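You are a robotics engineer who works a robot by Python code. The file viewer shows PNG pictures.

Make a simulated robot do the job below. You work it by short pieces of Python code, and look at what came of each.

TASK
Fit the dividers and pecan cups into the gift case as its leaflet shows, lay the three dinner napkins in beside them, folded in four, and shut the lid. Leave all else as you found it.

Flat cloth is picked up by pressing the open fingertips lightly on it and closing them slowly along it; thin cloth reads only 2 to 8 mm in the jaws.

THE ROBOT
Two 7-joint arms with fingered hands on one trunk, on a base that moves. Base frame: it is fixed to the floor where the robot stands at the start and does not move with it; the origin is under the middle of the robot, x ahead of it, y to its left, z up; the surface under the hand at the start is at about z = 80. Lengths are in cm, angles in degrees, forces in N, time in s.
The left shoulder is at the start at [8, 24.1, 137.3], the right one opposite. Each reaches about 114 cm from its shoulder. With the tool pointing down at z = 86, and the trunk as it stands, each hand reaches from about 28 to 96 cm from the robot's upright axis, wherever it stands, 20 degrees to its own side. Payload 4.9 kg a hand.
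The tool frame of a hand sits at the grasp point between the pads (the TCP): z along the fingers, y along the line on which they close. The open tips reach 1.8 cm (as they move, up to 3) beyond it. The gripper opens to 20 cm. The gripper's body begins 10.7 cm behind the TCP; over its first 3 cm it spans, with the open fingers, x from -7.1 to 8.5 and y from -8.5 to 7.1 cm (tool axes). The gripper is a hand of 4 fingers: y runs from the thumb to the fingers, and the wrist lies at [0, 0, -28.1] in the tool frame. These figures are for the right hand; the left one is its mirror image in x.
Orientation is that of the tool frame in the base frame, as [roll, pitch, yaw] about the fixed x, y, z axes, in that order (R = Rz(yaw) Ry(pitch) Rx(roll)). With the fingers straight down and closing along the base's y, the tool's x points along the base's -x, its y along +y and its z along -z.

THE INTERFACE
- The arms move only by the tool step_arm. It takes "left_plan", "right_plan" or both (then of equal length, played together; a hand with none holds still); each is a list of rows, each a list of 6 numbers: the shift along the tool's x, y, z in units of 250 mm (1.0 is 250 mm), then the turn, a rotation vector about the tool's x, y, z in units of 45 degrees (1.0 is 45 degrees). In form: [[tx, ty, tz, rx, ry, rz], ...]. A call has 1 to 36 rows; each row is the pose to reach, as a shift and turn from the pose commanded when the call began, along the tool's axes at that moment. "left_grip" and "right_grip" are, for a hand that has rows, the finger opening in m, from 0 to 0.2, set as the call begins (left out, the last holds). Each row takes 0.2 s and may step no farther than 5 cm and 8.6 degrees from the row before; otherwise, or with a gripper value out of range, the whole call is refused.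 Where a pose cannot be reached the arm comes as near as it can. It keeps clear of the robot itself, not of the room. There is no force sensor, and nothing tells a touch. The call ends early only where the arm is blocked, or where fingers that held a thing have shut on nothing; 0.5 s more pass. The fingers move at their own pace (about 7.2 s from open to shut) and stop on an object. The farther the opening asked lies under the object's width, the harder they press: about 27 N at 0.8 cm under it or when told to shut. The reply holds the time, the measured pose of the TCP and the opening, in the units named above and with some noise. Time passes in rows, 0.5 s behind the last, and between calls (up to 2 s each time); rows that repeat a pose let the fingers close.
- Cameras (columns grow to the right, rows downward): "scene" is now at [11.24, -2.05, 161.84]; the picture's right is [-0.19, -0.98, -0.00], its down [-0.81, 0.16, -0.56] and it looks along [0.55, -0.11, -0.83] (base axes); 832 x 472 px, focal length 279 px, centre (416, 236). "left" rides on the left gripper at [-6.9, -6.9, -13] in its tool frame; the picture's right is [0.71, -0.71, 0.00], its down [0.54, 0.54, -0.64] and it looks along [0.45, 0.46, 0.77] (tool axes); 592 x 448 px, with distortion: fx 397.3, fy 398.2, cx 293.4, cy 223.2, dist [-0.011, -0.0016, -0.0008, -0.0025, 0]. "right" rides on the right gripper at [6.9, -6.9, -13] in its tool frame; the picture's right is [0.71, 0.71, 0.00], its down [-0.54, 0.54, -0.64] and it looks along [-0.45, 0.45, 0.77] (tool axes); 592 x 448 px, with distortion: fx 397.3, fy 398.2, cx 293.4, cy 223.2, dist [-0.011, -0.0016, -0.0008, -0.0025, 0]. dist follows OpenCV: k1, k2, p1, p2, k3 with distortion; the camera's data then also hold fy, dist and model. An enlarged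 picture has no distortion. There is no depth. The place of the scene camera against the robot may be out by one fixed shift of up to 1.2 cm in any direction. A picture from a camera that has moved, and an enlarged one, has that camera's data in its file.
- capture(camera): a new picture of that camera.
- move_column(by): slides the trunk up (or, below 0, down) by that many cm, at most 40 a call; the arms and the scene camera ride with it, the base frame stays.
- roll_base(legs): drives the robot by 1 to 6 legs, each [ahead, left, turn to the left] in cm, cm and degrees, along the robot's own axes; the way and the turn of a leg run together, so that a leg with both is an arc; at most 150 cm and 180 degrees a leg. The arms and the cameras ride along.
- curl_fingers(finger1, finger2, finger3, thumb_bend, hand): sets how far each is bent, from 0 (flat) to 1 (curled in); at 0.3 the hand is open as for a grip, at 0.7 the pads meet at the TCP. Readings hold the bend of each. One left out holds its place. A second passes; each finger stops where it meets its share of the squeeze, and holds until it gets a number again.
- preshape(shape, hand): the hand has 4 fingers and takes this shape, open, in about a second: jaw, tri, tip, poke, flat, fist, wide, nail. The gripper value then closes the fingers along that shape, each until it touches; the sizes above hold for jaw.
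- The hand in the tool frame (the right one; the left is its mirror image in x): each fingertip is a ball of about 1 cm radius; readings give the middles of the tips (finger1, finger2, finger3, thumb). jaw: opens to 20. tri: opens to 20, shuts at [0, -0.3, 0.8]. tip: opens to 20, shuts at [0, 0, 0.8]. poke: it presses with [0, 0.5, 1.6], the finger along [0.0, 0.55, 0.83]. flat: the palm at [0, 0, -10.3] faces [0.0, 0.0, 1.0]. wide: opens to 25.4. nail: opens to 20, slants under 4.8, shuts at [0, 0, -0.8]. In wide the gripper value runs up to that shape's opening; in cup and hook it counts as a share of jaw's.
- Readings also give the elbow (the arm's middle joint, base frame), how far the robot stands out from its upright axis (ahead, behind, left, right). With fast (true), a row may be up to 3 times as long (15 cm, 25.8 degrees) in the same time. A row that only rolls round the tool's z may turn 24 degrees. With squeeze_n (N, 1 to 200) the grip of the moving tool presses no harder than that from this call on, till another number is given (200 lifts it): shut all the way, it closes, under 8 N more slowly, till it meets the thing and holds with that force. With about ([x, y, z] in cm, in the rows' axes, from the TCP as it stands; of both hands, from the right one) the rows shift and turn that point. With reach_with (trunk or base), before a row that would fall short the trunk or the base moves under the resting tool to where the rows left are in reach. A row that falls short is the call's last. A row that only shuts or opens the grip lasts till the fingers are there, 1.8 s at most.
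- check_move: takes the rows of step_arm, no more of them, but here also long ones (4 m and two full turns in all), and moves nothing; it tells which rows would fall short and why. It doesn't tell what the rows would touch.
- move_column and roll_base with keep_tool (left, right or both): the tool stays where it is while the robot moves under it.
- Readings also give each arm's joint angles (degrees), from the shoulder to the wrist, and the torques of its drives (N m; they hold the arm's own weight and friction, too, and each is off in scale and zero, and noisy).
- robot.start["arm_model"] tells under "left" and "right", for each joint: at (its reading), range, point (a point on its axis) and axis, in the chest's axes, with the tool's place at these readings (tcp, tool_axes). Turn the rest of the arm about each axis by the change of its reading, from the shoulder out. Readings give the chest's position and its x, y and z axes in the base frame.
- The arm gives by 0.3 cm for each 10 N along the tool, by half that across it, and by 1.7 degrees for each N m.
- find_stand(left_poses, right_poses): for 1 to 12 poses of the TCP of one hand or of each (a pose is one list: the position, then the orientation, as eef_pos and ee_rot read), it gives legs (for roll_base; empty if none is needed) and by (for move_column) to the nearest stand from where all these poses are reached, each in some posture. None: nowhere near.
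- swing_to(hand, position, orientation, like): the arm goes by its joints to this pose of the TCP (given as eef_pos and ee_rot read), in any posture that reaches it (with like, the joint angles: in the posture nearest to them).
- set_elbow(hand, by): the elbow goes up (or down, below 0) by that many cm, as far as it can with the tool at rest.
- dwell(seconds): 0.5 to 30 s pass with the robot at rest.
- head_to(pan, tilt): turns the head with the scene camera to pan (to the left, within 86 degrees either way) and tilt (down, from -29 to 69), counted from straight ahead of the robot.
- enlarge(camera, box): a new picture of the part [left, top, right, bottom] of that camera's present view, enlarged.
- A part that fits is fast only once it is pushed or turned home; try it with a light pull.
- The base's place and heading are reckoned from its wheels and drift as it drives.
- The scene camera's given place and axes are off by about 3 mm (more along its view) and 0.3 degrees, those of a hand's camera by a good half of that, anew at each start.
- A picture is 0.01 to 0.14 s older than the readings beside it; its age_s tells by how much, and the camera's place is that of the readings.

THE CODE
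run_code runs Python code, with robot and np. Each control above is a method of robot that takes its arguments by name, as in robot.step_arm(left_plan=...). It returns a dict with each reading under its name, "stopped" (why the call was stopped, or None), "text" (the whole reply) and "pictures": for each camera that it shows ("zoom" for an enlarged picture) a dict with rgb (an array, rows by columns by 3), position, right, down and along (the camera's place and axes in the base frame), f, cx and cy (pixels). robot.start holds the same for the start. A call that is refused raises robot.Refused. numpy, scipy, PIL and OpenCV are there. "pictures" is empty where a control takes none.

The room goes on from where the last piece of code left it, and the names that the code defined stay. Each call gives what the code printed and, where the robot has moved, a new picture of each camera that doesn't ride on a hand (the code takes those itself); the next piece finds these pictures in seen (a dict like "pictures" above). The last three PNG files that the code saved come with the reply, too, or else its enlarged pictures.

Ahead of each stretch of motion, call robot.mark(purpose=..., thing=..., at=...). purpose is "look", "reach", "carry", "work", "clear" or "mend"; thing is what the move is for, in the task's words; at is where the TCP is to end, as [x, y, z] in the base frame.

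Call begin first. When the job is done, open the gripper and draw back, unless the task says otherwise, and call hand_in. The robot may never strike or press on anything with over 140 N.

Request:
begin()

```text
The code runs in /workdir/runs/start0.
time: 0.0
left_eef_pos: [58.55, 5.31, 112.72]
left_ee_rot: [179.9, 0.0, 179.9]
left_gripper_width: 19.98
left_shape: jaw
left_bend: [0.3, 0.3, 0.3, 0.3]
left_fingertips: [[-10.94, 0.03, 0.85], [-0.01, 11.0, 0.76], [11.0, -0.08, 0.8], [0.0, -11.0, 0.89]]
left_joint angles: [-74.1, 87.9, 83.6, 114.7, -90.6, -96.6, 49.3]
left_joint torques: [-1.05, 27.63, -15.2, -1.25, 0.59, -0.19, -0.02]
left_elbow: [24.2, -17.8, 136.1]
right_eef_pos: [58.39, -50.4, 113.59]
right_ee_rot: [180.0, -0.1, 179.9]
right_gripper_width: 19.98
right_shape: jaw
right_bend: [0.3, 0.3, 0.3, 0.3]
right_fingertips: [[10.93, 0.13, 0.82], [-0.05, 10.92, 0.86], [-10.86, -0.01, 0.76], [0.0, -11.03, 0.76]]
right_joint angles: [78.9, 88.6, -82.8, 109.6, 90.9, -97.3, -59.3]
right_joint torques: [1.14, 28.87, 15.6, -0.98, -0.18, 0.1, 0.02]
right_elbow: [20.6, -67.2, 136.7]
trunk travel left (down, up): [-39.1, 44.9]
robot x, y, heading: [-0.16, -0.11, 0.0]
stands out: [71.0, 30.0, 33.0, 76.0]
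chest position: [0.49, -0.47, 137.29]
chest axes: [[1.0, 0.0, -0.0036], [0.0, 1.0, 0.0035], [0.0036, -0.0035, 1.0]]
head pan, tilt: [-11.1, 55.8]
at 0 s; pictures: scene
```

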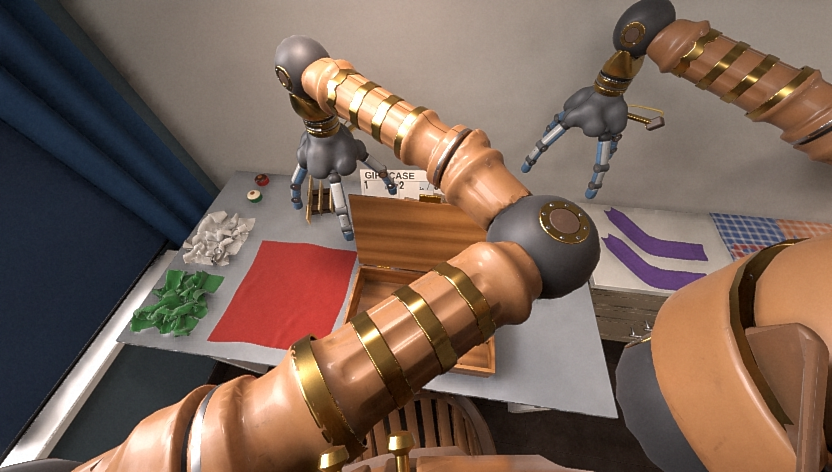

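```python
from PIL import Image
import json
def save(p,name,scale=1):
    im=Image.fromarray(p['rgb'])
    if scale!=1: im=im.resize((int(im.width*scale),int(im.height*scale)),Image.LANCZOS)
    im.save(name)
print(robot.start.keys())
print(json.dumps(robot.start['arm_model'])[:3000])
L=robot.capture(camera='left'); R=robot.capture(camera='right')
print(L.keys())
pl=L['pictures']['left']; pr=R['pictures']['right']
print({k:v for k,v in pl.items() if k!='rgb'})
save(pl,'l.png',1.5); save(pr,'r.png',1.5)
S=robot.capture(camera='scene'); ps=S['pictures']['scene']; save(ps,'s.png',2)
print({k:v for k,v in ps.items() if k!='rgb'})
```

```text
dict_keys(['stopped', 'text', 'time', 'left_eef_pos', 'left_ee_rot', 'left_gripper_width', 'left_shape', 'left_bend', 'left_fingertips', 'left_joint angles', 'left_joint torques', 'left_elbow', 'right_eef_pos', 'right_ee_rot', 'right_gripper_width', 'right_shape', 'right_bend', 'right_fingertips', 'right_joint angles', 'right_joint torques', 'right_elbow', 'trunk travel left (down, up)', 'robot x, y, heading', 'stands out', 'chest position', 'chest axes', 'head pan, tilt', 'pictures', 'arm_model'])
{"left": {"at": [-74.08, 87.91, 83.62, 114.71, -90.59, -96.58, 49.34], "range": [[-107.0, 107.0], [-66.0, 124.0], [-147.0, 147.0], [2.0, 147.0], [-164.0, 164.0], [-115.0, 115.0], [-172.0, 172.0]], "point": [[7.47, 24.61, 10.99], [7.51, 24.57, -0.04], [11.18, 11.67, -0.47], [23.73, -17.3, -1.01], [36.38, -11.91, 0.61], [57.55, 6.22, 3.89], [57.6, 6.19, -3.11]], "axis": [[-0.0036, 0.0035, 1.0], [-0.9617, -0.2742, -0.0025], [-0.2742, 0.9611, 0.0321], [-0.1006, -0.0618, 0.993], [-0.7542, -0.6462, -0.1167], [0.6499, -0.76, 0.0081], [-0.0068, 0.0047, 1.0]], "slides": [false, false, false, false, false, false, false], "tcp": [57.74, 6.09, -24.18], "tool_axes":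 [[-1.0, 0.0023, -0.0069], [0.0023, 1.0, -0.0047], [0.0068, -0.0047, -1.0]]}, "right": {"at": [78.95, 88.59, -82.75, 109.59, 90.86, -97.33, -59.35], "range": [[-107.0, 107.0], [-66.0, 124.0], [-147.0, 147.0], [2.0, 147.0], [-164.0, 164.0], [-115.0, 115.0], [-172.0, 172.0]], "point": [[7.47, -23.58, 11.16], [7.5, -23.62, 0.12], [10.08, -36.78, -0.15], [20.11, -66.72, -0.26], [33.48, -63.61, 1.54], [57.42, -49.41, 5.14], [57.46, -49.47, -1.86]], "axis": [[0.0036, -0.0035, -1.0], [-0.9815, -0.1917, -0.0029], [0.1917, -0.9812, -0.0205], [-0.1227, -0.0447, 0.9914], [0.8531, 0.5057, 0.1284], [0.5089, -0.8608, 0.009], [0.0053, -0.0073, -1.0]], "slides": [false, false, false, false, false, false, false], "tcp": [57.57, -49.62, -22.93], "tool_axes": [[-1.0, 0.001, -0.0053], [0.001, 1.0, -0.0073], [0.0053, -0.0073, -1.0]]}}
dict_keys(['stopped', 'text', 'taken', 'pictures'])
{'position': array([ 65.54,  -1.59, 125.67]), 'right': array([-0.7078, -0.7064, -0.0009]), 'down': array([-0.5409,  0.5411,  0.6439]), 'along': array([-0.4544,  0.4562, -0.7651]), 'f': 397.3, 'cx': 293.4, 'cy': 223.2, 'fy': 398.2, 'dist': array([-0.011 , -0.0016, -0.0008, -0.0025,  0.    ]), 'model': 'radial', 'age_s': 0.049}
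{'position': array([ 11.24,  -2.05, 161.84]), 'right': array([-0.1921, -0.9814, -0.0027]), 'down': array([-0.8133,  0.1607, -0.5592]), 'along': array([ 0.5492, -0.1052, -0.8291]), 'f': 278.8, 'cx': 416.0, 'cy': 236.0, 'age_s': 0.023}
at 0 s; pictures: l.png, r.png, s.png
```

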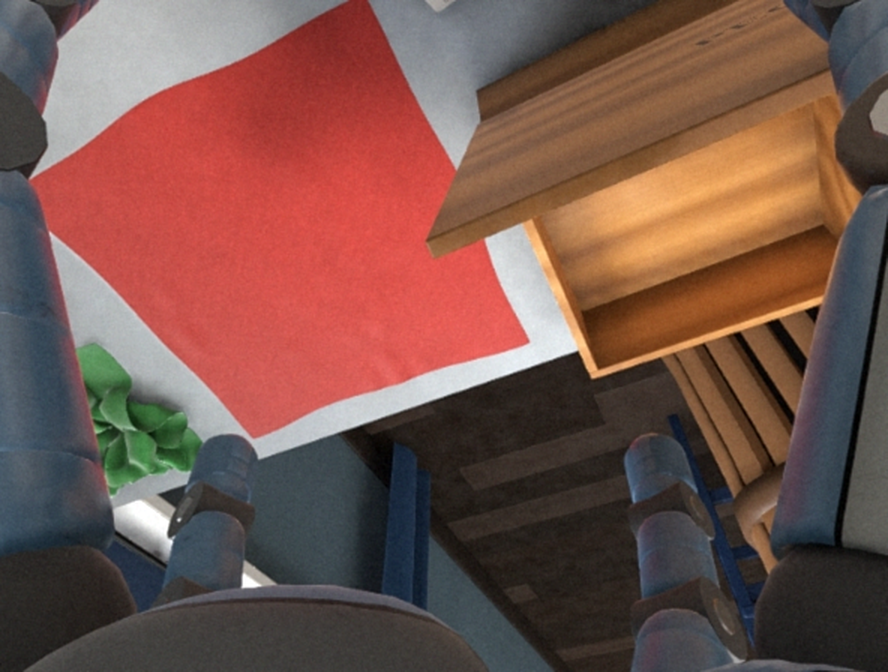

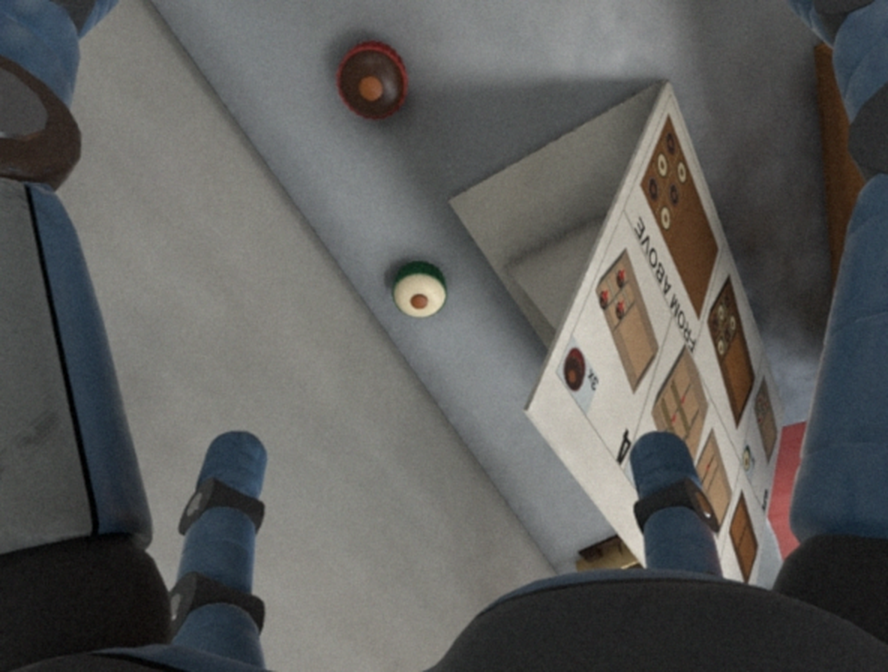

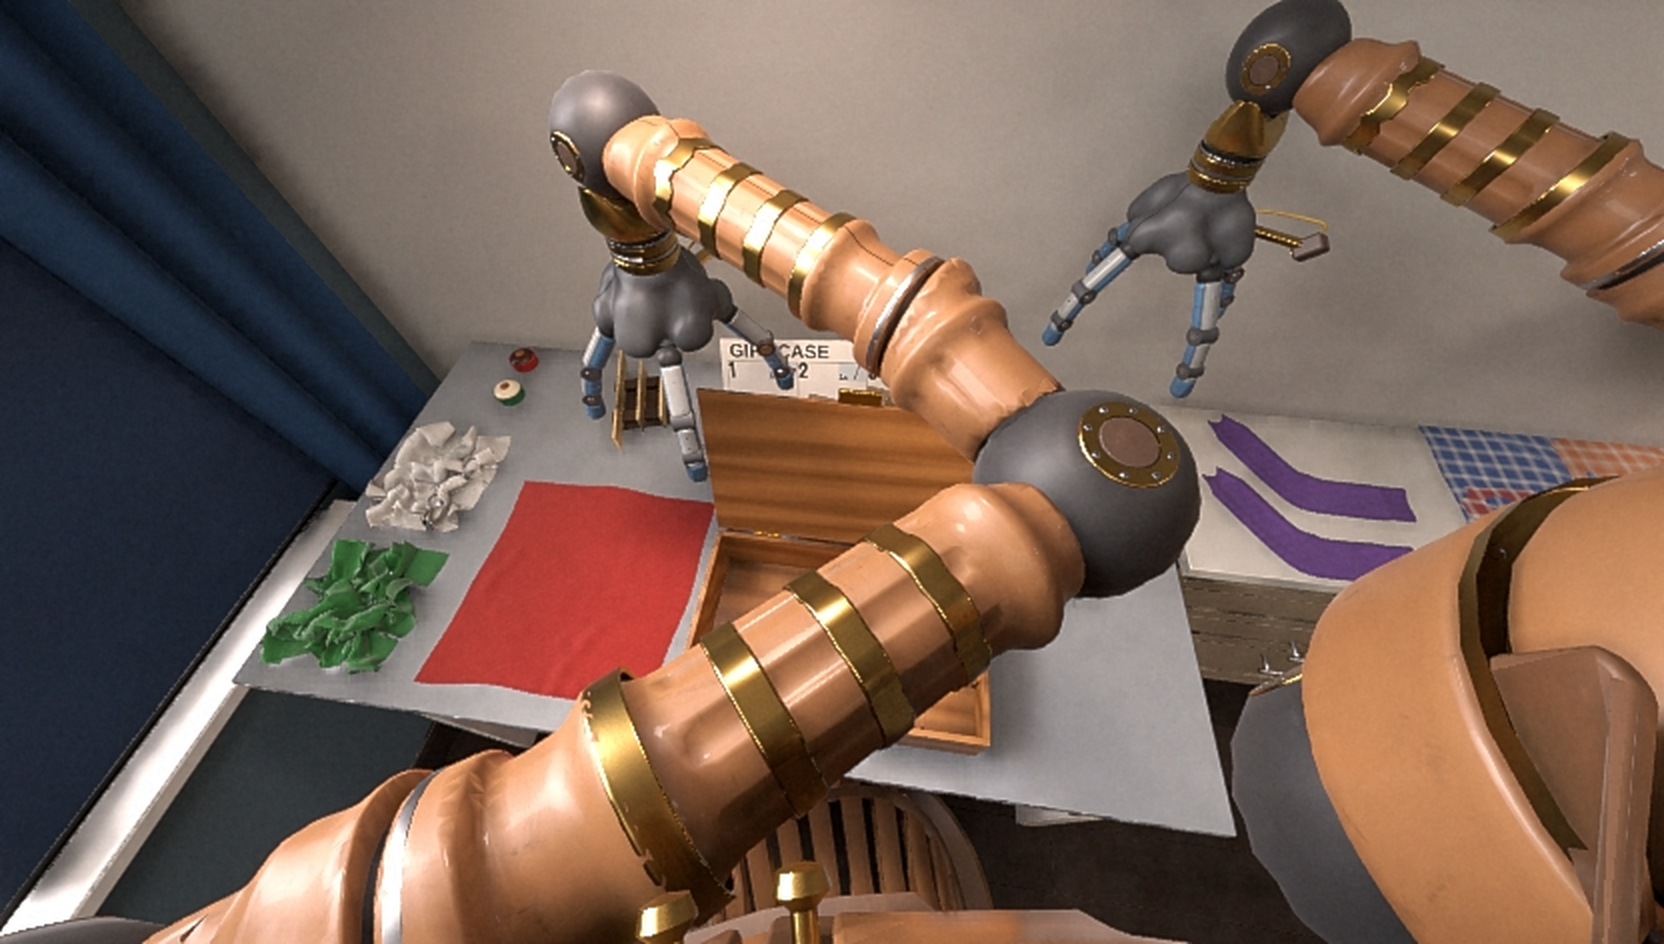

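```python
from scipy.spatial.transform import Rotation as Rot
import cv2
def ray(p,u,v):
    fy=p.get('fy',p['f'])
    if 'dist' in p and p['dist'] is not None:
        K=np.array([[p['f'],0,p['cx']],[0,fy,p['cy']],[0,0,1]])
        x,y=cv2.undistortPoints(np.array([[[u,v]]],float),K,np.array(p['dist'],float))[0,0]
    else:
        x=(u-p['cx'])/p['f']; y=(v-p['cy'])/fy
    d=np.array(p['along'])+x*np.array(p['right'])+y*np.array(p['down'])
    return np.array(p['position'],float),d/np.linalg.norm(d)
def bp(p,u,v,z=80):
    o,d=ray(p,u,v); return o+d*(z-o[2])/d[2]
def proj(p,X):
    X=np.array(X,float)-p['position']; zc=X@p['along']
    x=X@p['right']/zc; y=X@p['down']/zc
    if 'dist' in p and p['dist'] is not None:
        k1,k2,p1,p2,k3=p['dist']; r2=x*x+y*y; c=1+k1*r2+k2*r2*r2
        x,y=x*c+2*p1*x*y+p2*(r2+2*x*x), y*c+p1*(r2+2*y*y)+2*p2*x*y
    return np.array([p['cx']+p['f']*x,p['cy']+p.get('fy',p['f'])*y])
def tri(*obs):
    A=np.zeros((3,3));b=np.zeros(3);rs=[]
    for p,u,v in obs:
        o,d=ray(p,u,v);M=np.eye(3)-np.outer(d,d);A+=M;b+=M@o;rs.append((o,M))
    X=np.linalg.solve(A,b)
    return X,[round(float(np.linalg.norm(M@(X-o))),2) for o,M in rs]
def zoom(cam,box,name=None):
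    r=robot.enlarge(camera=cam,box=list(box)); p=r['pictures']['zoom']
    if name: save(p,name)
    return p
np.set_printoptions(precision=2,suppress=True)
for n,(u,v) in dict(tableFL=(117,342),tableFR=(617,417),tableBL=(236,171),red1=(262,241),red2=(357,252),red3=(208,340),white=(218,238),green=(177,302),cupR=(262,182),cupG=(254,199),rack=(320,210),boxFR=(495,377)).items():
    print(n,bp(ps,u,v))
z1=zoom('scene',(280,150,440,260),'z1.png'); print(z1['rgb'].shape,{k:v for k,v in z1.items() if k!='rgb'})
z2=zoom('right',(330,40,550,400),'z2.png'); print(z2['rgb'].shape)
z3=zoom('scene',(110,160,330,350),'z3.png')
```

```text
tableFL [46.38 77.39 80.  ]
tableFR [  3.2 -50.6  80. ]
tableBL [112.55  55.6   80.  ]
red1 [73.84 40.92 80.  ]
red2 [62.89  8.57 80.  ]
red3 [41.99 52.23 80.  ]
white [78.17 56.33 80.  ]
green [55.72 64.   80.  ]
cupR [103.72  44.12  80.  ]
cupG [94.76 46.16 80.  ]
rack [84.13 20.91 80.  ]
boxFR [ 17.38 -24.26  80.  ]
(472, 832, 3) {'position': array([ 11.24,  -2.05, 161.84]), 'right': array([-0.19, -0.98, -0.  ]), 'down': array([-0.81,  0.16, -0.56]), 'along': array([ 0.55, -0.11, -0.83]), 'f': 1196.1, 'cx': 656.3, 'cy': 369.0, 'age_s': 0.023}
(450, 592, 3)
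at 0 s; pictures: z1.png, z2.png, z3.png
```

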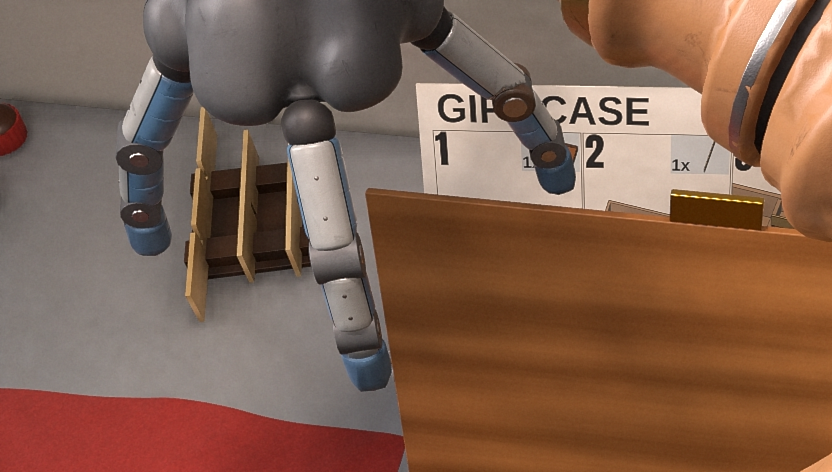

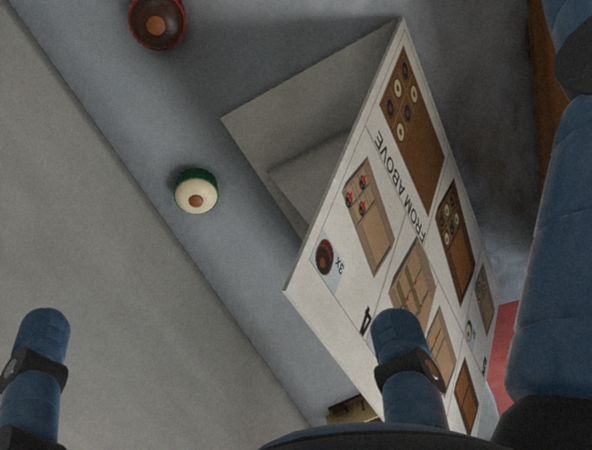

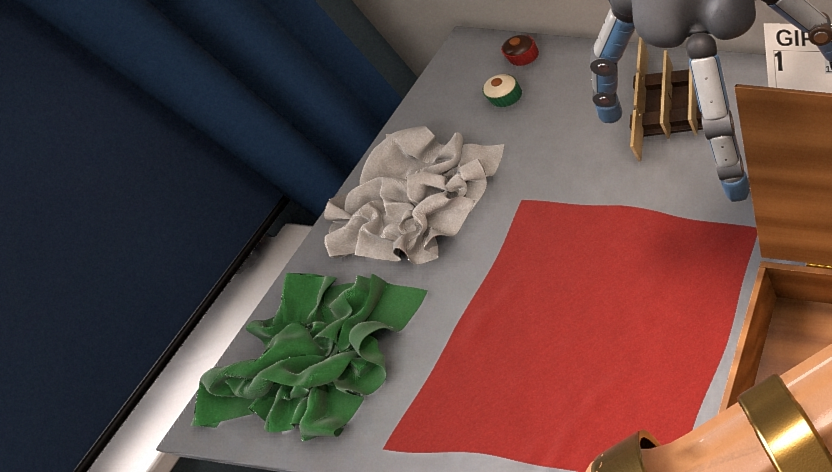

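```python
zs=[]
for i,box in enumerate([(380,40,530,190),(340,130,490,280),(400,150,550,300),(390,260,540,410)]):
    zs.append(zoom('right',box))
    print(zs[-1]['rgb'].shape,zs[-1]['f'])
W=np.vstack([np.hstack([zs[0]['rgb'],zs[1]['rgb']]),np.hstack([zs[2]['rgb'],zs[3]['rgb']])])
Image.fromarray(W).save('z.png')
print(bp(pr,667/1.5,80/1.5),bp(pr,450/1.5,200/1.5),bp(pr,373/1.5,80/1.5,82),bp(pr,419/1.5,290/1.5,82), bp(pr,780/1.5,440/1.5))
```

```text
(450, 592, 3) 1184.8
(450, 592, 3) 1188.7
(450, 592, 3) 1185.4
(450, 592, 3) 1178.4
[ 49.21 -35.31  80.  ] [ 67.74 -39.8   80.  ] [ 64.34 -51.2   82.  ] [ 75.37 -36.11  82.  ] [61.63 10.9  80.  ]
at 0 s; pictures: z.png
```

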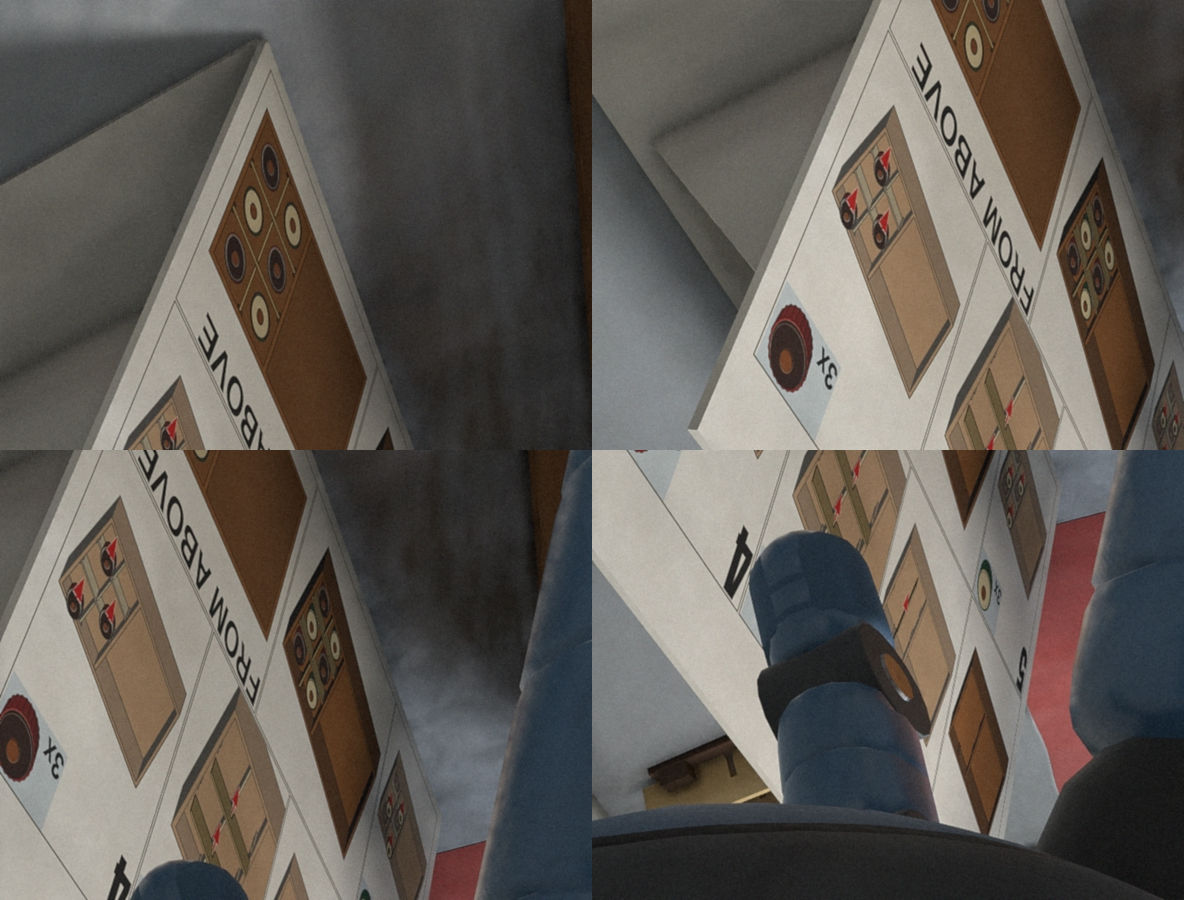

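```python
BR=bp(pr,667/1.5,80/1.5)
th=np.radians(-18.6); ex=np.array([np.cos(th),np.sin(th),0]); ey=np.array([-np.sin(th),np.cos(th),0]); ez=np.array([0,0,1.])
o,d=ray(pr,527/1.5,410/1.5)
t=((BR-o)@ey)/(d@ey); TR=o+t*d; print(BR,TR)
up=(TR-BR); H=np.linalg.norm(up); up/=H; print(H,up@ex,up[2])
n=np.cross(up,ey)
o,d=ray(z1,416,84); t=((BR-o)@n)/(d@n); TL=o+t*d; print(TL,(TL-BR)@ey,(TL-BR)@up)
def projN(p,X):
    X=X-p['position']; zc=X@p['along']
    x=X@p['right']/zc; y=X@p['down']/zc
    if 'dist' in p and p['dist'] is not None:
        k1,k2,p1,p2,k3=p['dist']; r2=x*x+y*y; c=1+k1*r2+k2*r2*r2
        x,y=x*c+2*p1*x*y+p2*(r2+2*x*x), y*c+p1*(r2+2*y*y)+2*p2*x*y
    return (p['cx']+p['f']*x).astype(np.float32),(p['cy']+p.get('fy',p['f'])*y).astype(np.float32),zc
def rect(ps_,O,a,b,w,h,s):
    U,V=np.meshgrid(np.arange(int(w*s))/s,np.arange(int(h*s))/s)
    X=O+U[...,None]*a+V[...,None]*b
    out=np.zeros(U.shape+(3,),np.uint8)
    for p in ps_:
        mx,my,zc=projN(p,X); hh,ww=p['rgb'].shape[:2]
        m=(mx>=0)&(my>=0)&(mx<ww-1)&(my<hh-1)&(zc>0)
        out[m]=cv2.remap(p['rgb'],mx,my,cv2.INTER_CUBIC)[m]
    return out
im=rect([pr]+zs,BR+ey*46+up*(H+1),-ey,-up,47,H+2,30)
Image.fromarray(np.clip(im*1.4,0,255).astype(np.uint8)).save('leaf.png')
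```

```text
[ 49.21 -35.31  80.  ] [ 63.06 -39.97 107.52]
31.16245815255965 0.4690357033407061 0.8831792054796632
[ 75.64   2.37 104.55] 44.14681368544689 27.79286740431593
at 0 s; pictures: leaf.png
```

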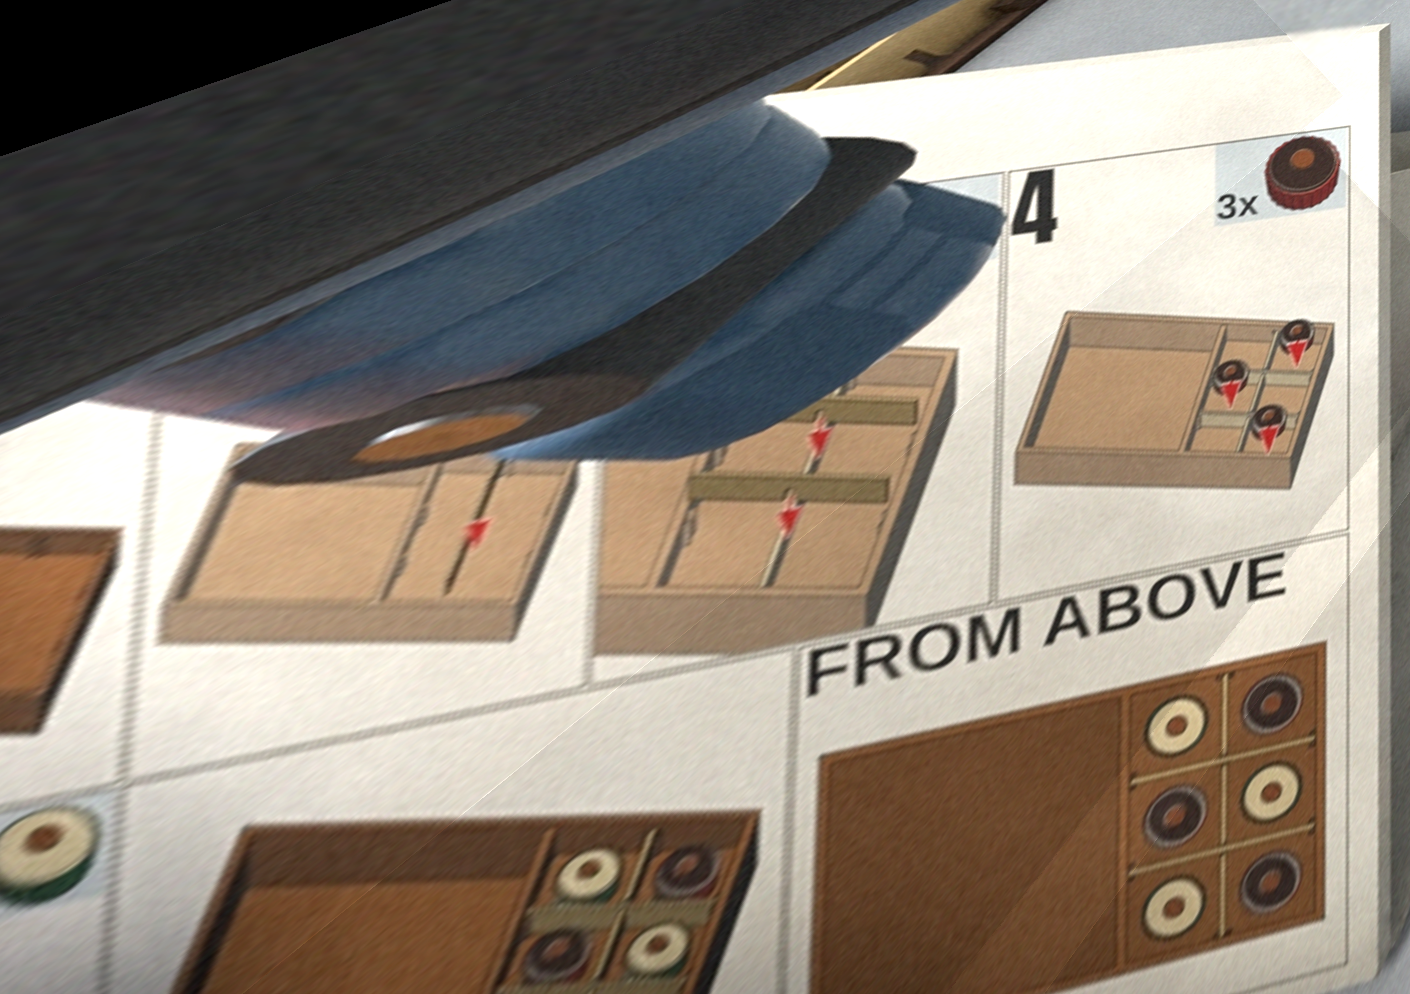

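```python
AM=robot.start['arm_model']
def FK(side,q,full=False):
    m=AM[side]; dq=np.radians(np.array(q)-np.array(m['at']))
    Rm=np.eye(3); t=np.zeros(3); pts=[]
    for i in range(7):
        a=np.array(m['axis'][i]); a=a/np.linalg.norm(a); p=np.array(m['point'][i])
        pts.append(Rm@p+t)
        Ri=Rot.from_rotvec(a*dq[i]).as_matrix()
        t=t+Rm@(p-Ri@p); Rm=Rm@Ri
    P=Rm@np.array(m['tcp'])+t; A=Rm@np.array(m['tool_axes']).T
    return (P,A,np.array(pts)) if full else (P,A)
for s in ['left','right']:
    P,A,pts=FK(s,[0]*7,True); print(s,P,'\n',A,'\n',pts)
P,A,pts=FK('left',[78.9, 88.6, -82.8, 109.6, 90.9, -97.3, -59.3],True); print(P,A,pts)
z=zoom('scene',(300,340,640,472),'z1.png')
z=zoom('left',(330,150,592,448),'z2.png')
for z_ in [20,30,45,60]: print(z_,bp(ps,430,400,z_),bp(ps,495,450,z_))
print(tri((ps,208,340),(pl,254/1.5,438/1.5)),tri((ps,262,241),(pl,30/1.5,180/1.5)))
```

```text
left [   7.94   24.17 -114.11] 
 [[ 0.  1.  0.]
 [ 1. -0. -0.]
 [-0.  0. -1.]] 
 [[  7.47  24.61  10.99]
 [  7.51  24.57  -0.04]
 [  7.56  24.52 -13.46]
 [ 11.82  24.41 -44.75]
 [  7.73  24.37 -57.97]
 [  7.84  24.26 -86.04]
 [  7.86  24.24 -93.04]]
right [   7.92  -24.02 -113.94] 
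 [[-0.  1.  0.]
 [ 1.  0. -0.]
 [-0.  0. -1.]] 
 [[  7.47 -23.58  11.16]
 [  7.51 -23.63   0.12]
 [  7.56 -23.67 -13.29]
 [ 11.81 -23.77 -44.58]
 [  7.72 -23.82 -57.81]
 [  7.81 -23.91 -85.87]
 [  7.84 -23.95 -92.87]]
[ 57.6   50.34 -23.3 ] [[ 1.  0.  0.]
 [ 0. -1.  0.]
 [ 0. -0. -1.]] [[ 7.47 24.61 10.99]
 [ 7.51 24.57 -0.04]
 [10.1  37.73 -0.4 ]
 [20.17 67.66 -0.71]
 [33.54 64.54  1.09]
 [57.46 50.34  4.77]
 [57.5  50.34 -2.23]]
20 [18.73 -9.39 20.  ] [ -3.35 -31.33  20.  ]
30 [18.2  -8.87 30.  ] [ -2.32 -29.27  30.  ]
45 [17.41 -8.1  45.  ] [ -0.78 -26.17  45.  ]
60 [16.62 -7.32 60.  ] [  0.77 -23.07  60.  ]
(array([42.33, 52.83, 79.33]), [0.14, 0.14]) (array([75.06, 41.35, 77.24]), [1.01, 1.01])
at 0 s; pictures: z1.png, z2.png
```

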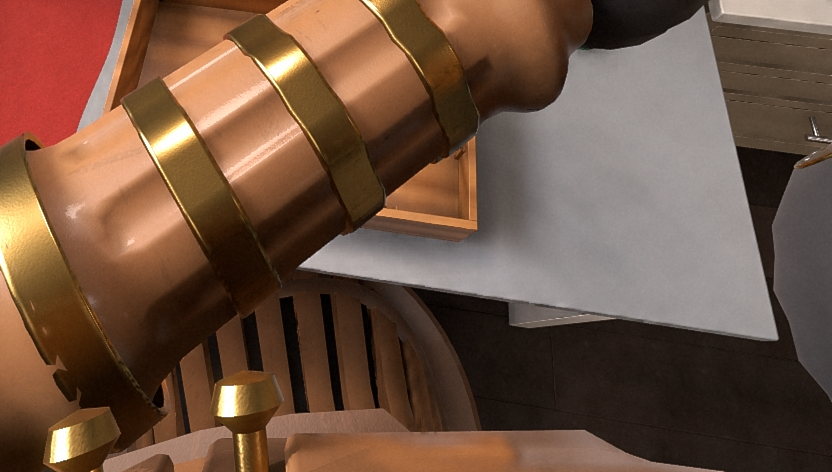

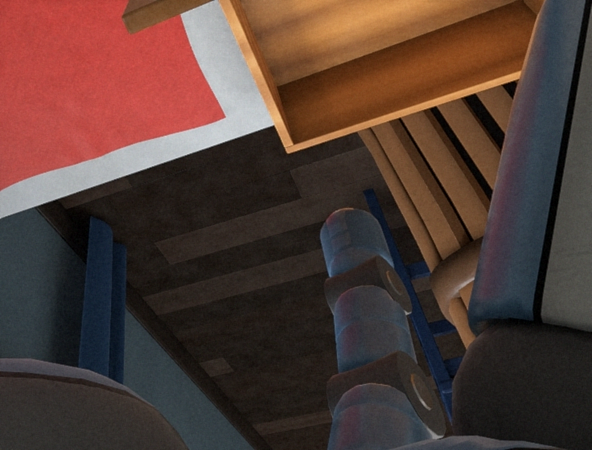

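```python
def T(p): p=np.array(p,float); return np.array([p@ex,p@ey,p[2]])
def B(p): return p[0]*ex+p[1]*ey+p[2]*ez
print('floor line',T(bp(pl,345/1.5,432/1.5,0)),T(bp(pl,550/1.5,665/1.5,0)),T(bp(pl,420/1.5,530/1.5,0)))
print('blue',T(bp(pl,395/1.5,445/1.5,0)),T(bp(pl,390/1.5,590/1.5,0)),T(bp(pl,430/1.5,600/1.5,0)))
for z_ in (60,70,80,90,100): print('sill',z_,T(bp(ps,178,252,z_)),T(bp(ps,40,440,z_)))
# lid top-left corner, case corners
for nm,a,b in [('lid TL',(697/2,390/2),(430/1.5,255/1.5)),('lid TLb',(697/2,390/2),(427/1.5,240/1.5)),('red BR',(714/2,503/2),(362/1.5,-3/1.5)),('red FL',(415/2,680/2),(254/1.5,438/1.5))]:
    X,e=tri((ps,*a),(pl,*b)); print(nm,T(X),e)
print('case FL rim',[T(bp(pl,593/1.5,378/1.5,z_)) for z_ in (84,86,88)])
print('case BL rim',[T(bp(ps,720/2,535/2,z_)) for z_ in (84,86,88)])
print('case FR rim',[T(bp(ps,990/2,745/2,z_)) for z_ in (84,86,88)])
print('red FR',T(bp(pl,528/1.5,343/1.5,80)))
z=zoom('scene',(0,0,416,236),'z1.png')
z=zoom('scene',(0,236,416,472),'z2.png')
```

```text
floor line [-54.77 111.84   0.  ] [-258.58  115.08    0.  ] [-115.5   116.64    0.  ]
blue [-67.48 100.68   0.  ] [-151.24  149.98    0.  ] [-167.04  138.64    0.  ]
sill 60 [ 58.15 110.21  60.  ] [ -7.18 111.69  60.  ]
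sill 70 [53.55 99.55 70.  ] [ -5.36 100.89  70.  ]
sill 80 [48.95 88.89 80.  ] [-3.55 90.08 80.  ]
sill 90 [44.35 78.23 90.  ] [-1.73 79.27 90.  ]
sill 100 [ 39.75  67.57 100.  ] [  0.08  68.47 100.  ]
lid TL [ 54.65  23.82 111.52] [0.14, 0.14]
lid TLb [ 54.92  23.87 111.2 ] [0.24, 0.24]
red BR [57.3  28.19 79.61] [0.17, 0.17]
red FL [23.24 63.66 79.31] [0.09, 0.09]
case FL rim [array([19.68, 24.14, 84.  ]), array([21.75, 23.91, 86.  ]), array([23.81, 23.68, 88.  ])]
case BL rim [array([49.27, 24.56, 84.  ]), array([48.29, 23.97, 86.  ]), array([47.32, 23.38, 88.  ])]
case FR rim [array([ 24.62, -16.55,  84.  ]), array([ 24.27, -16.08,  86.  ]), array([ 23.93, -15.61,  88.  ])]
red FR [23.29 29.05 80.  ]
at 0 s; pictures: z1.png, z2.png
```

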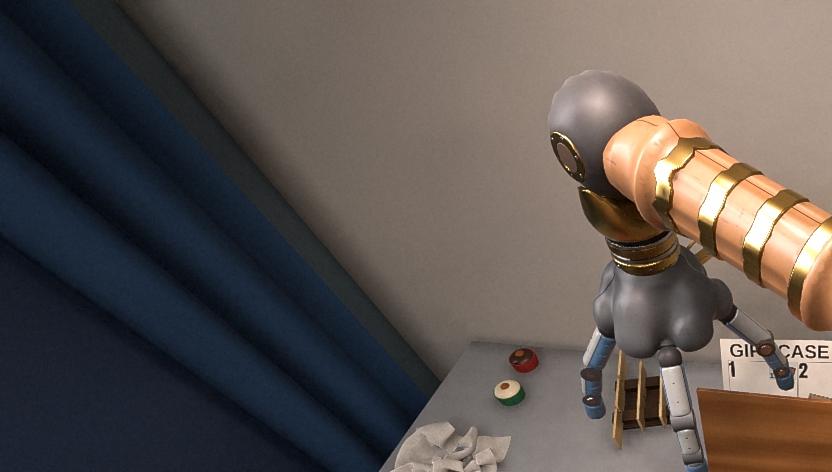

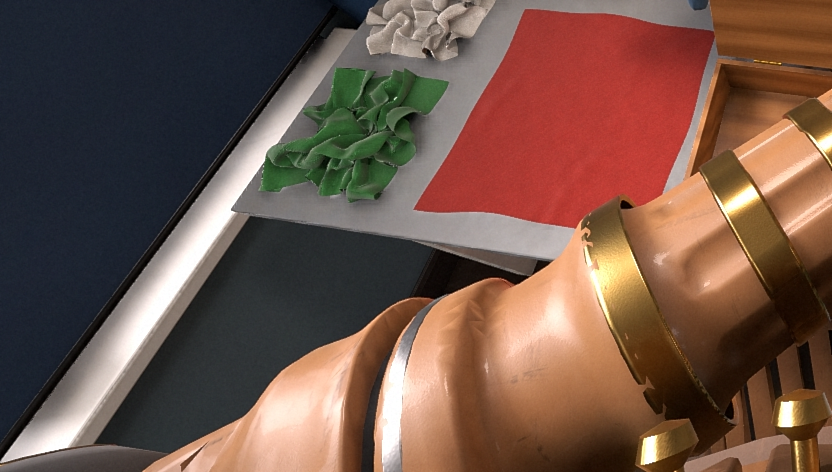

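```python
from scipy.optimize import least_squares
print('legs',T(bp(ps,508.4,442.4,0)),T(bp(ps,508.4,432.2,0)),T(bp(ps,535/2,236+275/2,0)),T(bp(ps,535/2,236+260/2,0)))
ST=dict(robot.start)
def upd(r):
    global ST
    for k,v in r.items():
        if k not in('pictures','text'): ST[k]=v
    return r
def chest():
    return np.array(ST['chest position'],float),np.array(ST['chest axes'],float).T
def IK(side,P,Rw,q0,ch=None,wq=0.02,elb=None):
    c,Cx=ch if ch else chest()
    Pl=Cx.T@(np.array(P)-c); Rl=Cx.T@Rw
    rg=np.array(AM[side]['range']); q0=np.clip(np.array(q0,float),rg[:,0]+1,rg[:,1]-1)
    def f(q,w):
        p,A,pts=FK(side,q,True)
        e=[p-Pl,30*Rot.from_matrix(Rl.T@A).as_rotvec(),w*(q-q0)]
        return np.concatenate(e)
    s=least_squares(f,q0,bounds=(rg[:,0],rg[:,1]),args=(wq,))
    s=least_squares(f,s.x,bounds=(rg[:,0],rg[:,1]),args=(0.001,))
    p,A,pts=FK(side,s.x,True)
    return s.x,np.linalg.norm(s.fun[:6]),(Cx@pts.T).T+c
def Rdown(yaw):  # tool down; yaw = base heading of tool y minus 90 (0: y along base +y)
    return Rot.from_euler('z',yaw,degrees=True).as_matrix()@np.diag([-1.,1,-1])
def rpy(Rm): return list(Rot.from_matrix(Rm).as_euler('xyz',degrees=True))
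def Rof(e): return Rot.from_euler('xyz',e,degrees=True).as_matrix()
def chest_at(Xp,Yp,z,head=-18.6):
    Rz=Rot.from_euler('z',head,degrees=True).as_matrix()
    return B([Xp,Yp,z])+Rz@np.array([0.5,-0.4,0]),Rz
ch=chest_at(-3,20,155)
for yaw in (0,90,-90,180):
  for nm,P in dict(rack=(72,48,100),rack2=(72,48,84),case=(36,-8,86)).items():
    q,e,pts=IK('left',B(P),Rdown(-18.6+yaw),[20,50,-30,70,30,-60,0],ch)
    print(yaw,nm,q.round(0),round(e,2),T(pts[3]))
```

```text
legs [  9.86 -41.6    0.  ] [ 13.81 -41.81   0.  ] [22.88 82.41  0.  ] [26.32 83.96  0.  ]
0 rack [  13.   32.  -15.   77.    8. -108.   92.] 0.0 [ 31.53  49.06 119.04]
0 rack2 [ 14.  31. -19.  57.  10. -86.  92.] 0.0 [ 31.06  48.96 118.69]
0 case [-37.  22. -32.  75.  12. -94. 158.] 0.0 [ 19.86  30.21 114.94]
90 rack [  43.   56.  -82.   78.   56.  -90. -148.] 0.0 [ 35.18  66.95 130.71]
90 rack2 [  35.   46.  -78.   57.   47.  -76. -158.] 0.0 [ 34.39  59.95 124.87]
90 case [-14.  43. -86.  75.  43. -82. -89.] 0.0 [ 33.87  32.56 122.56]
-90 rack [  27.   35.  -38.   78.   21. -106.   12.] 0.0 [ 31.77  54.67 120.45]
-90 rack2 [ 23.  34. -38.  57.  20. -85.   8.] 0.0 [ 31.44  52.42 119.59]
-90 case [-28.  25. -47.  75.  18. -93.  73.] 0.0 [ 22.71  31.26 115.75]
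180 rack [ 39.  45. -64.  78.  40. -99. -66.] 0.0 [ 33.11  62.11 124.86]
180 rack2 [ 31.  39. -59.  57.  33. -81. -75.] 0.0 [ 32.55  56.53 121.7 ]
180 case [-19.  32. -66.  75.  29. -90.  -9.] 0.0 [ 27.44  32.42 117.87]
at 0 s; pictures: none, as the robot has not moved
```

```python
robot.mark(purpose='reach',thing='long divider',at=list(B([70,48,105])))
r=upd(robot.move_column(by=18)); print(r['stopped'])
r=upd(robot.roll_base(legs=[[0.3,20.2,-18.6]])); print(r['text'])
```

```text
None
time: 4.8
left_eef_pos: [61.06, 7.43, 130.7]
left_ee_rot: [179.9, -0.1, 162.1]
left_gripper_width: 19.98
left_shape: jaw
left_bend: [0.3, 0.3, 0.3, 0.3]
left_fingertips: [[-10.94, 0.03, 0.85], [-0.01, 11.0, 0.76], [11.0, -0.08, 0.8], [0.0, -11.0, 0.89]]
left_joint angles: [-74.1, 87.7, 83.7, 114.9, -90.4, -96.7, 49.3]
left_joint torques: [-1.92, 27.82, -15.4, -2.12, 0.55, -0.26, -0.05]
left_elbow: [21.2, -4.2, 154.1]
right_eef_pos: [43.83, -45.56, 131.65]
right_ee_rot: [-179.9, -0.2, 162.1]
right_gripper_width: 19.98
right_shape: jaw
right_bend: [0.3, 0.3, 0.3, 0.3]
right_fingertips: [[10.93, 0.13, 0.82], [-0.05, 10.92, 0.86], [-10.86, -0.01, 0.76], [0.0, -11.03, 0.76]]
right_joint angles: [79.0, 88.4, -82.8, 109.7, 90.7, -97.4, -59.3]
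right_joint torques: [1.32, 28.3, 16.05, -0.56, -0.24, 0.02, -0.08]
right_elbow: [2.6, -50.1, 154.7]
trunk travel left (down, up): [-57.3, 26.7]
robot x, y, heading: [3.77, 20.43, -18.0]
stands out: [71.0, 30.0, 33.0, 75.0]
chest position: [4.09, 19.66, 155.46]
chest axes: [[0.9518, -0.3067, -0.0037], [0.3067, 0.9518, 0.0023], [0.0028, -0.0033, 1.0]]
head pan, tilt: [-11.1, 55.8]
at 5 s; pictures: scene
```

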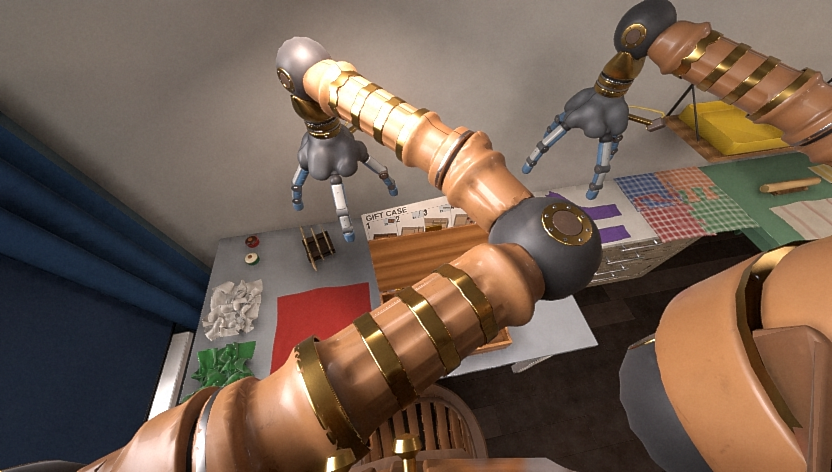

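```python
ps2=seen['scene']
zr1=zoom('scene',(270,212,370,280),'z1.png')
zl=zoom('scene',(355,190,495,250),'z2.png')
pr2=robot.capture(camera='right')['pictures']['right']; pl2=robot.capture(camera='left')['pictures']['left']
Image.fromarray(np.hstack([pl2['rgb'],pr2['rgb']])).resize((1776,672),Image.LANCZOS).save('lr.png')
```

```text
at 5 s; pictures: z1.png, z2.png, lr.png
```

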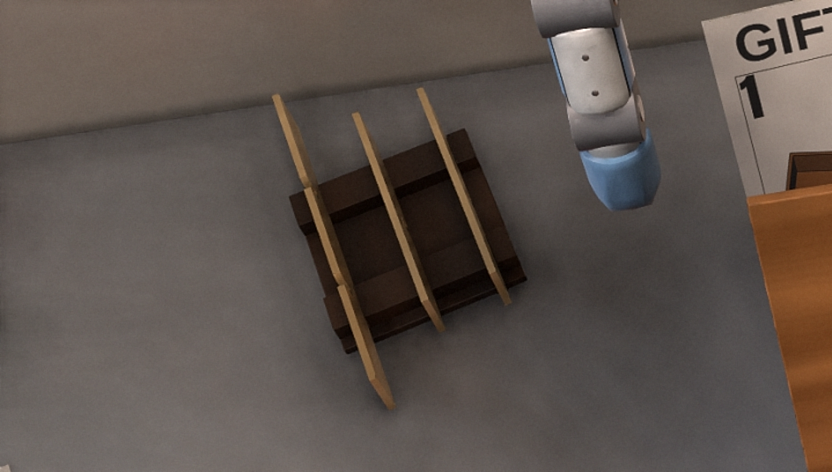

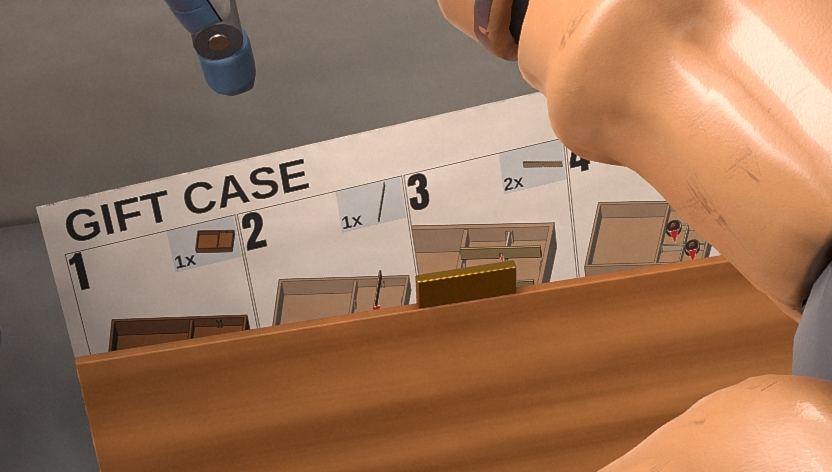

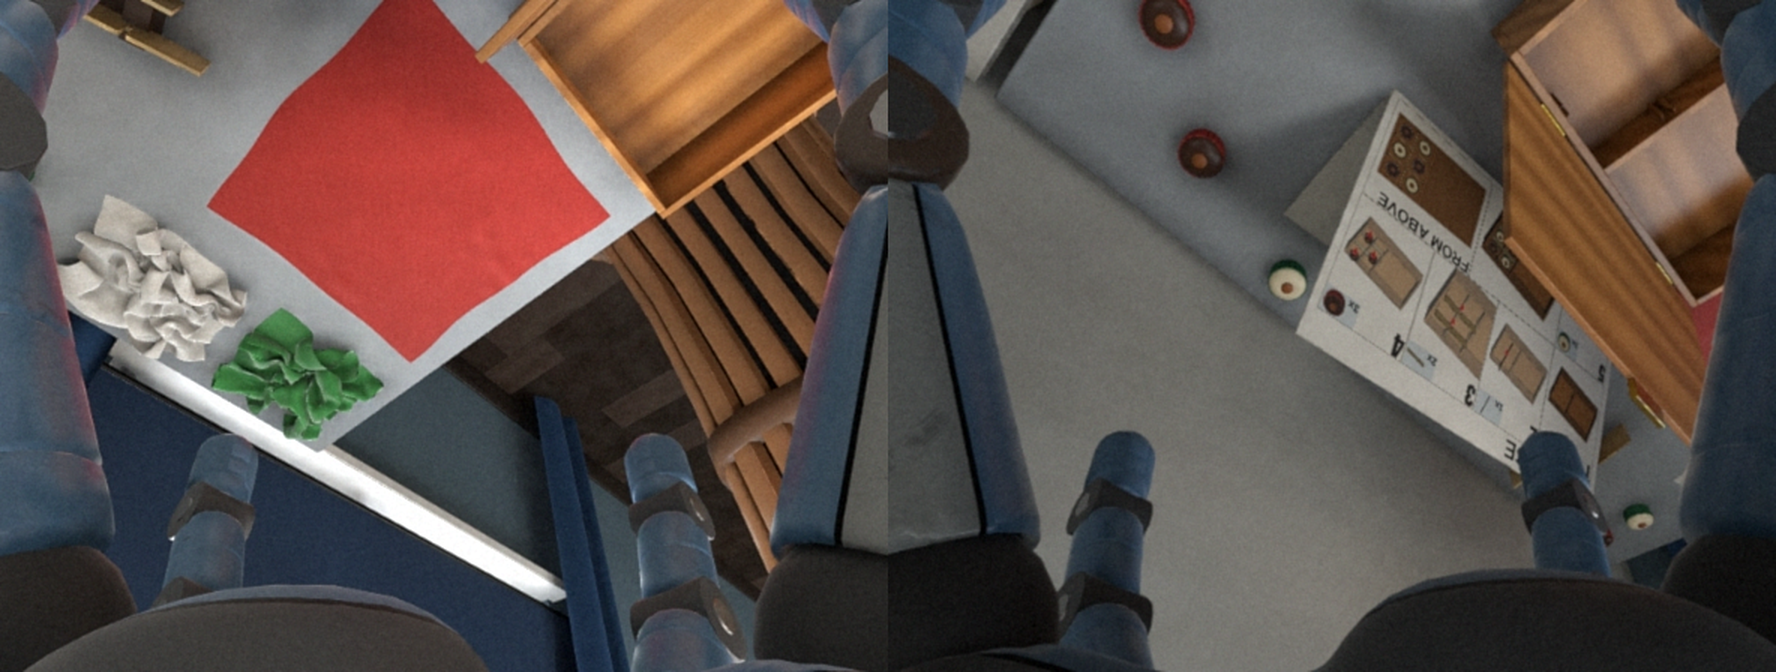

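```python
zs2=[zoom('right',b) for b in [(270,50,420,200),(265,130,415,280),(350,130,500,280),(350,210,500,360)]]
# leaflet plane from pr2
BR2=bp(pr2,(1396-888)/1.5,91/1.5); print(T(BR2))
TR2,e=tri((pr,527/1.5,410/1.5),(pr2,(1298-888)/1.5,329/1.5)); print(T(TR2),e)
TL2,e=tri((z1,416,84),(zl,38,206)); print(T(TL2),e)
a=(TR2-TL2); a[2]=0; w=np.linalg.norm(a); a/=w; b=BR2-TR2; b-=a*(a@b); h=np.linalg.norm(b); b/=h; print(w,h)
im=rect([pr2]+zs2,TR2-a*(w+1)-b*1,a,b,w+2,h+2,32)
Image.fromarray(np.clip(im*1.4,0,255).astype(np.uint8)).save('leaf.png')
zc=zoom('right',(400,0,592,146),'z1.png')
zd=zoom('left',(30,0,160,98),'z2.png')
for n,(u,v) in dict(r1=(1166,20),r2=(1201,153),w=(1286,281)).items(): print(n,T(bp(pr2,(u-888)/1.5,v/1.5,82)))
```

```text
[ 58.43 -16.49  80.  ]
[ 73.38 -15.05 105.2 ] [0.24, 0.24]
[ 70.52  26.34 104.73] [0.18, 0.18]
41.493120941606385 29.331260594738783
r1 [ 69.61 -37.38  82.  ]
r2 [ 77.68 -26.88  82.  ]
w [83.37 -8.85 82.  ]
at 5 s; pictures: leaf.png, z1.png, z2.png
```

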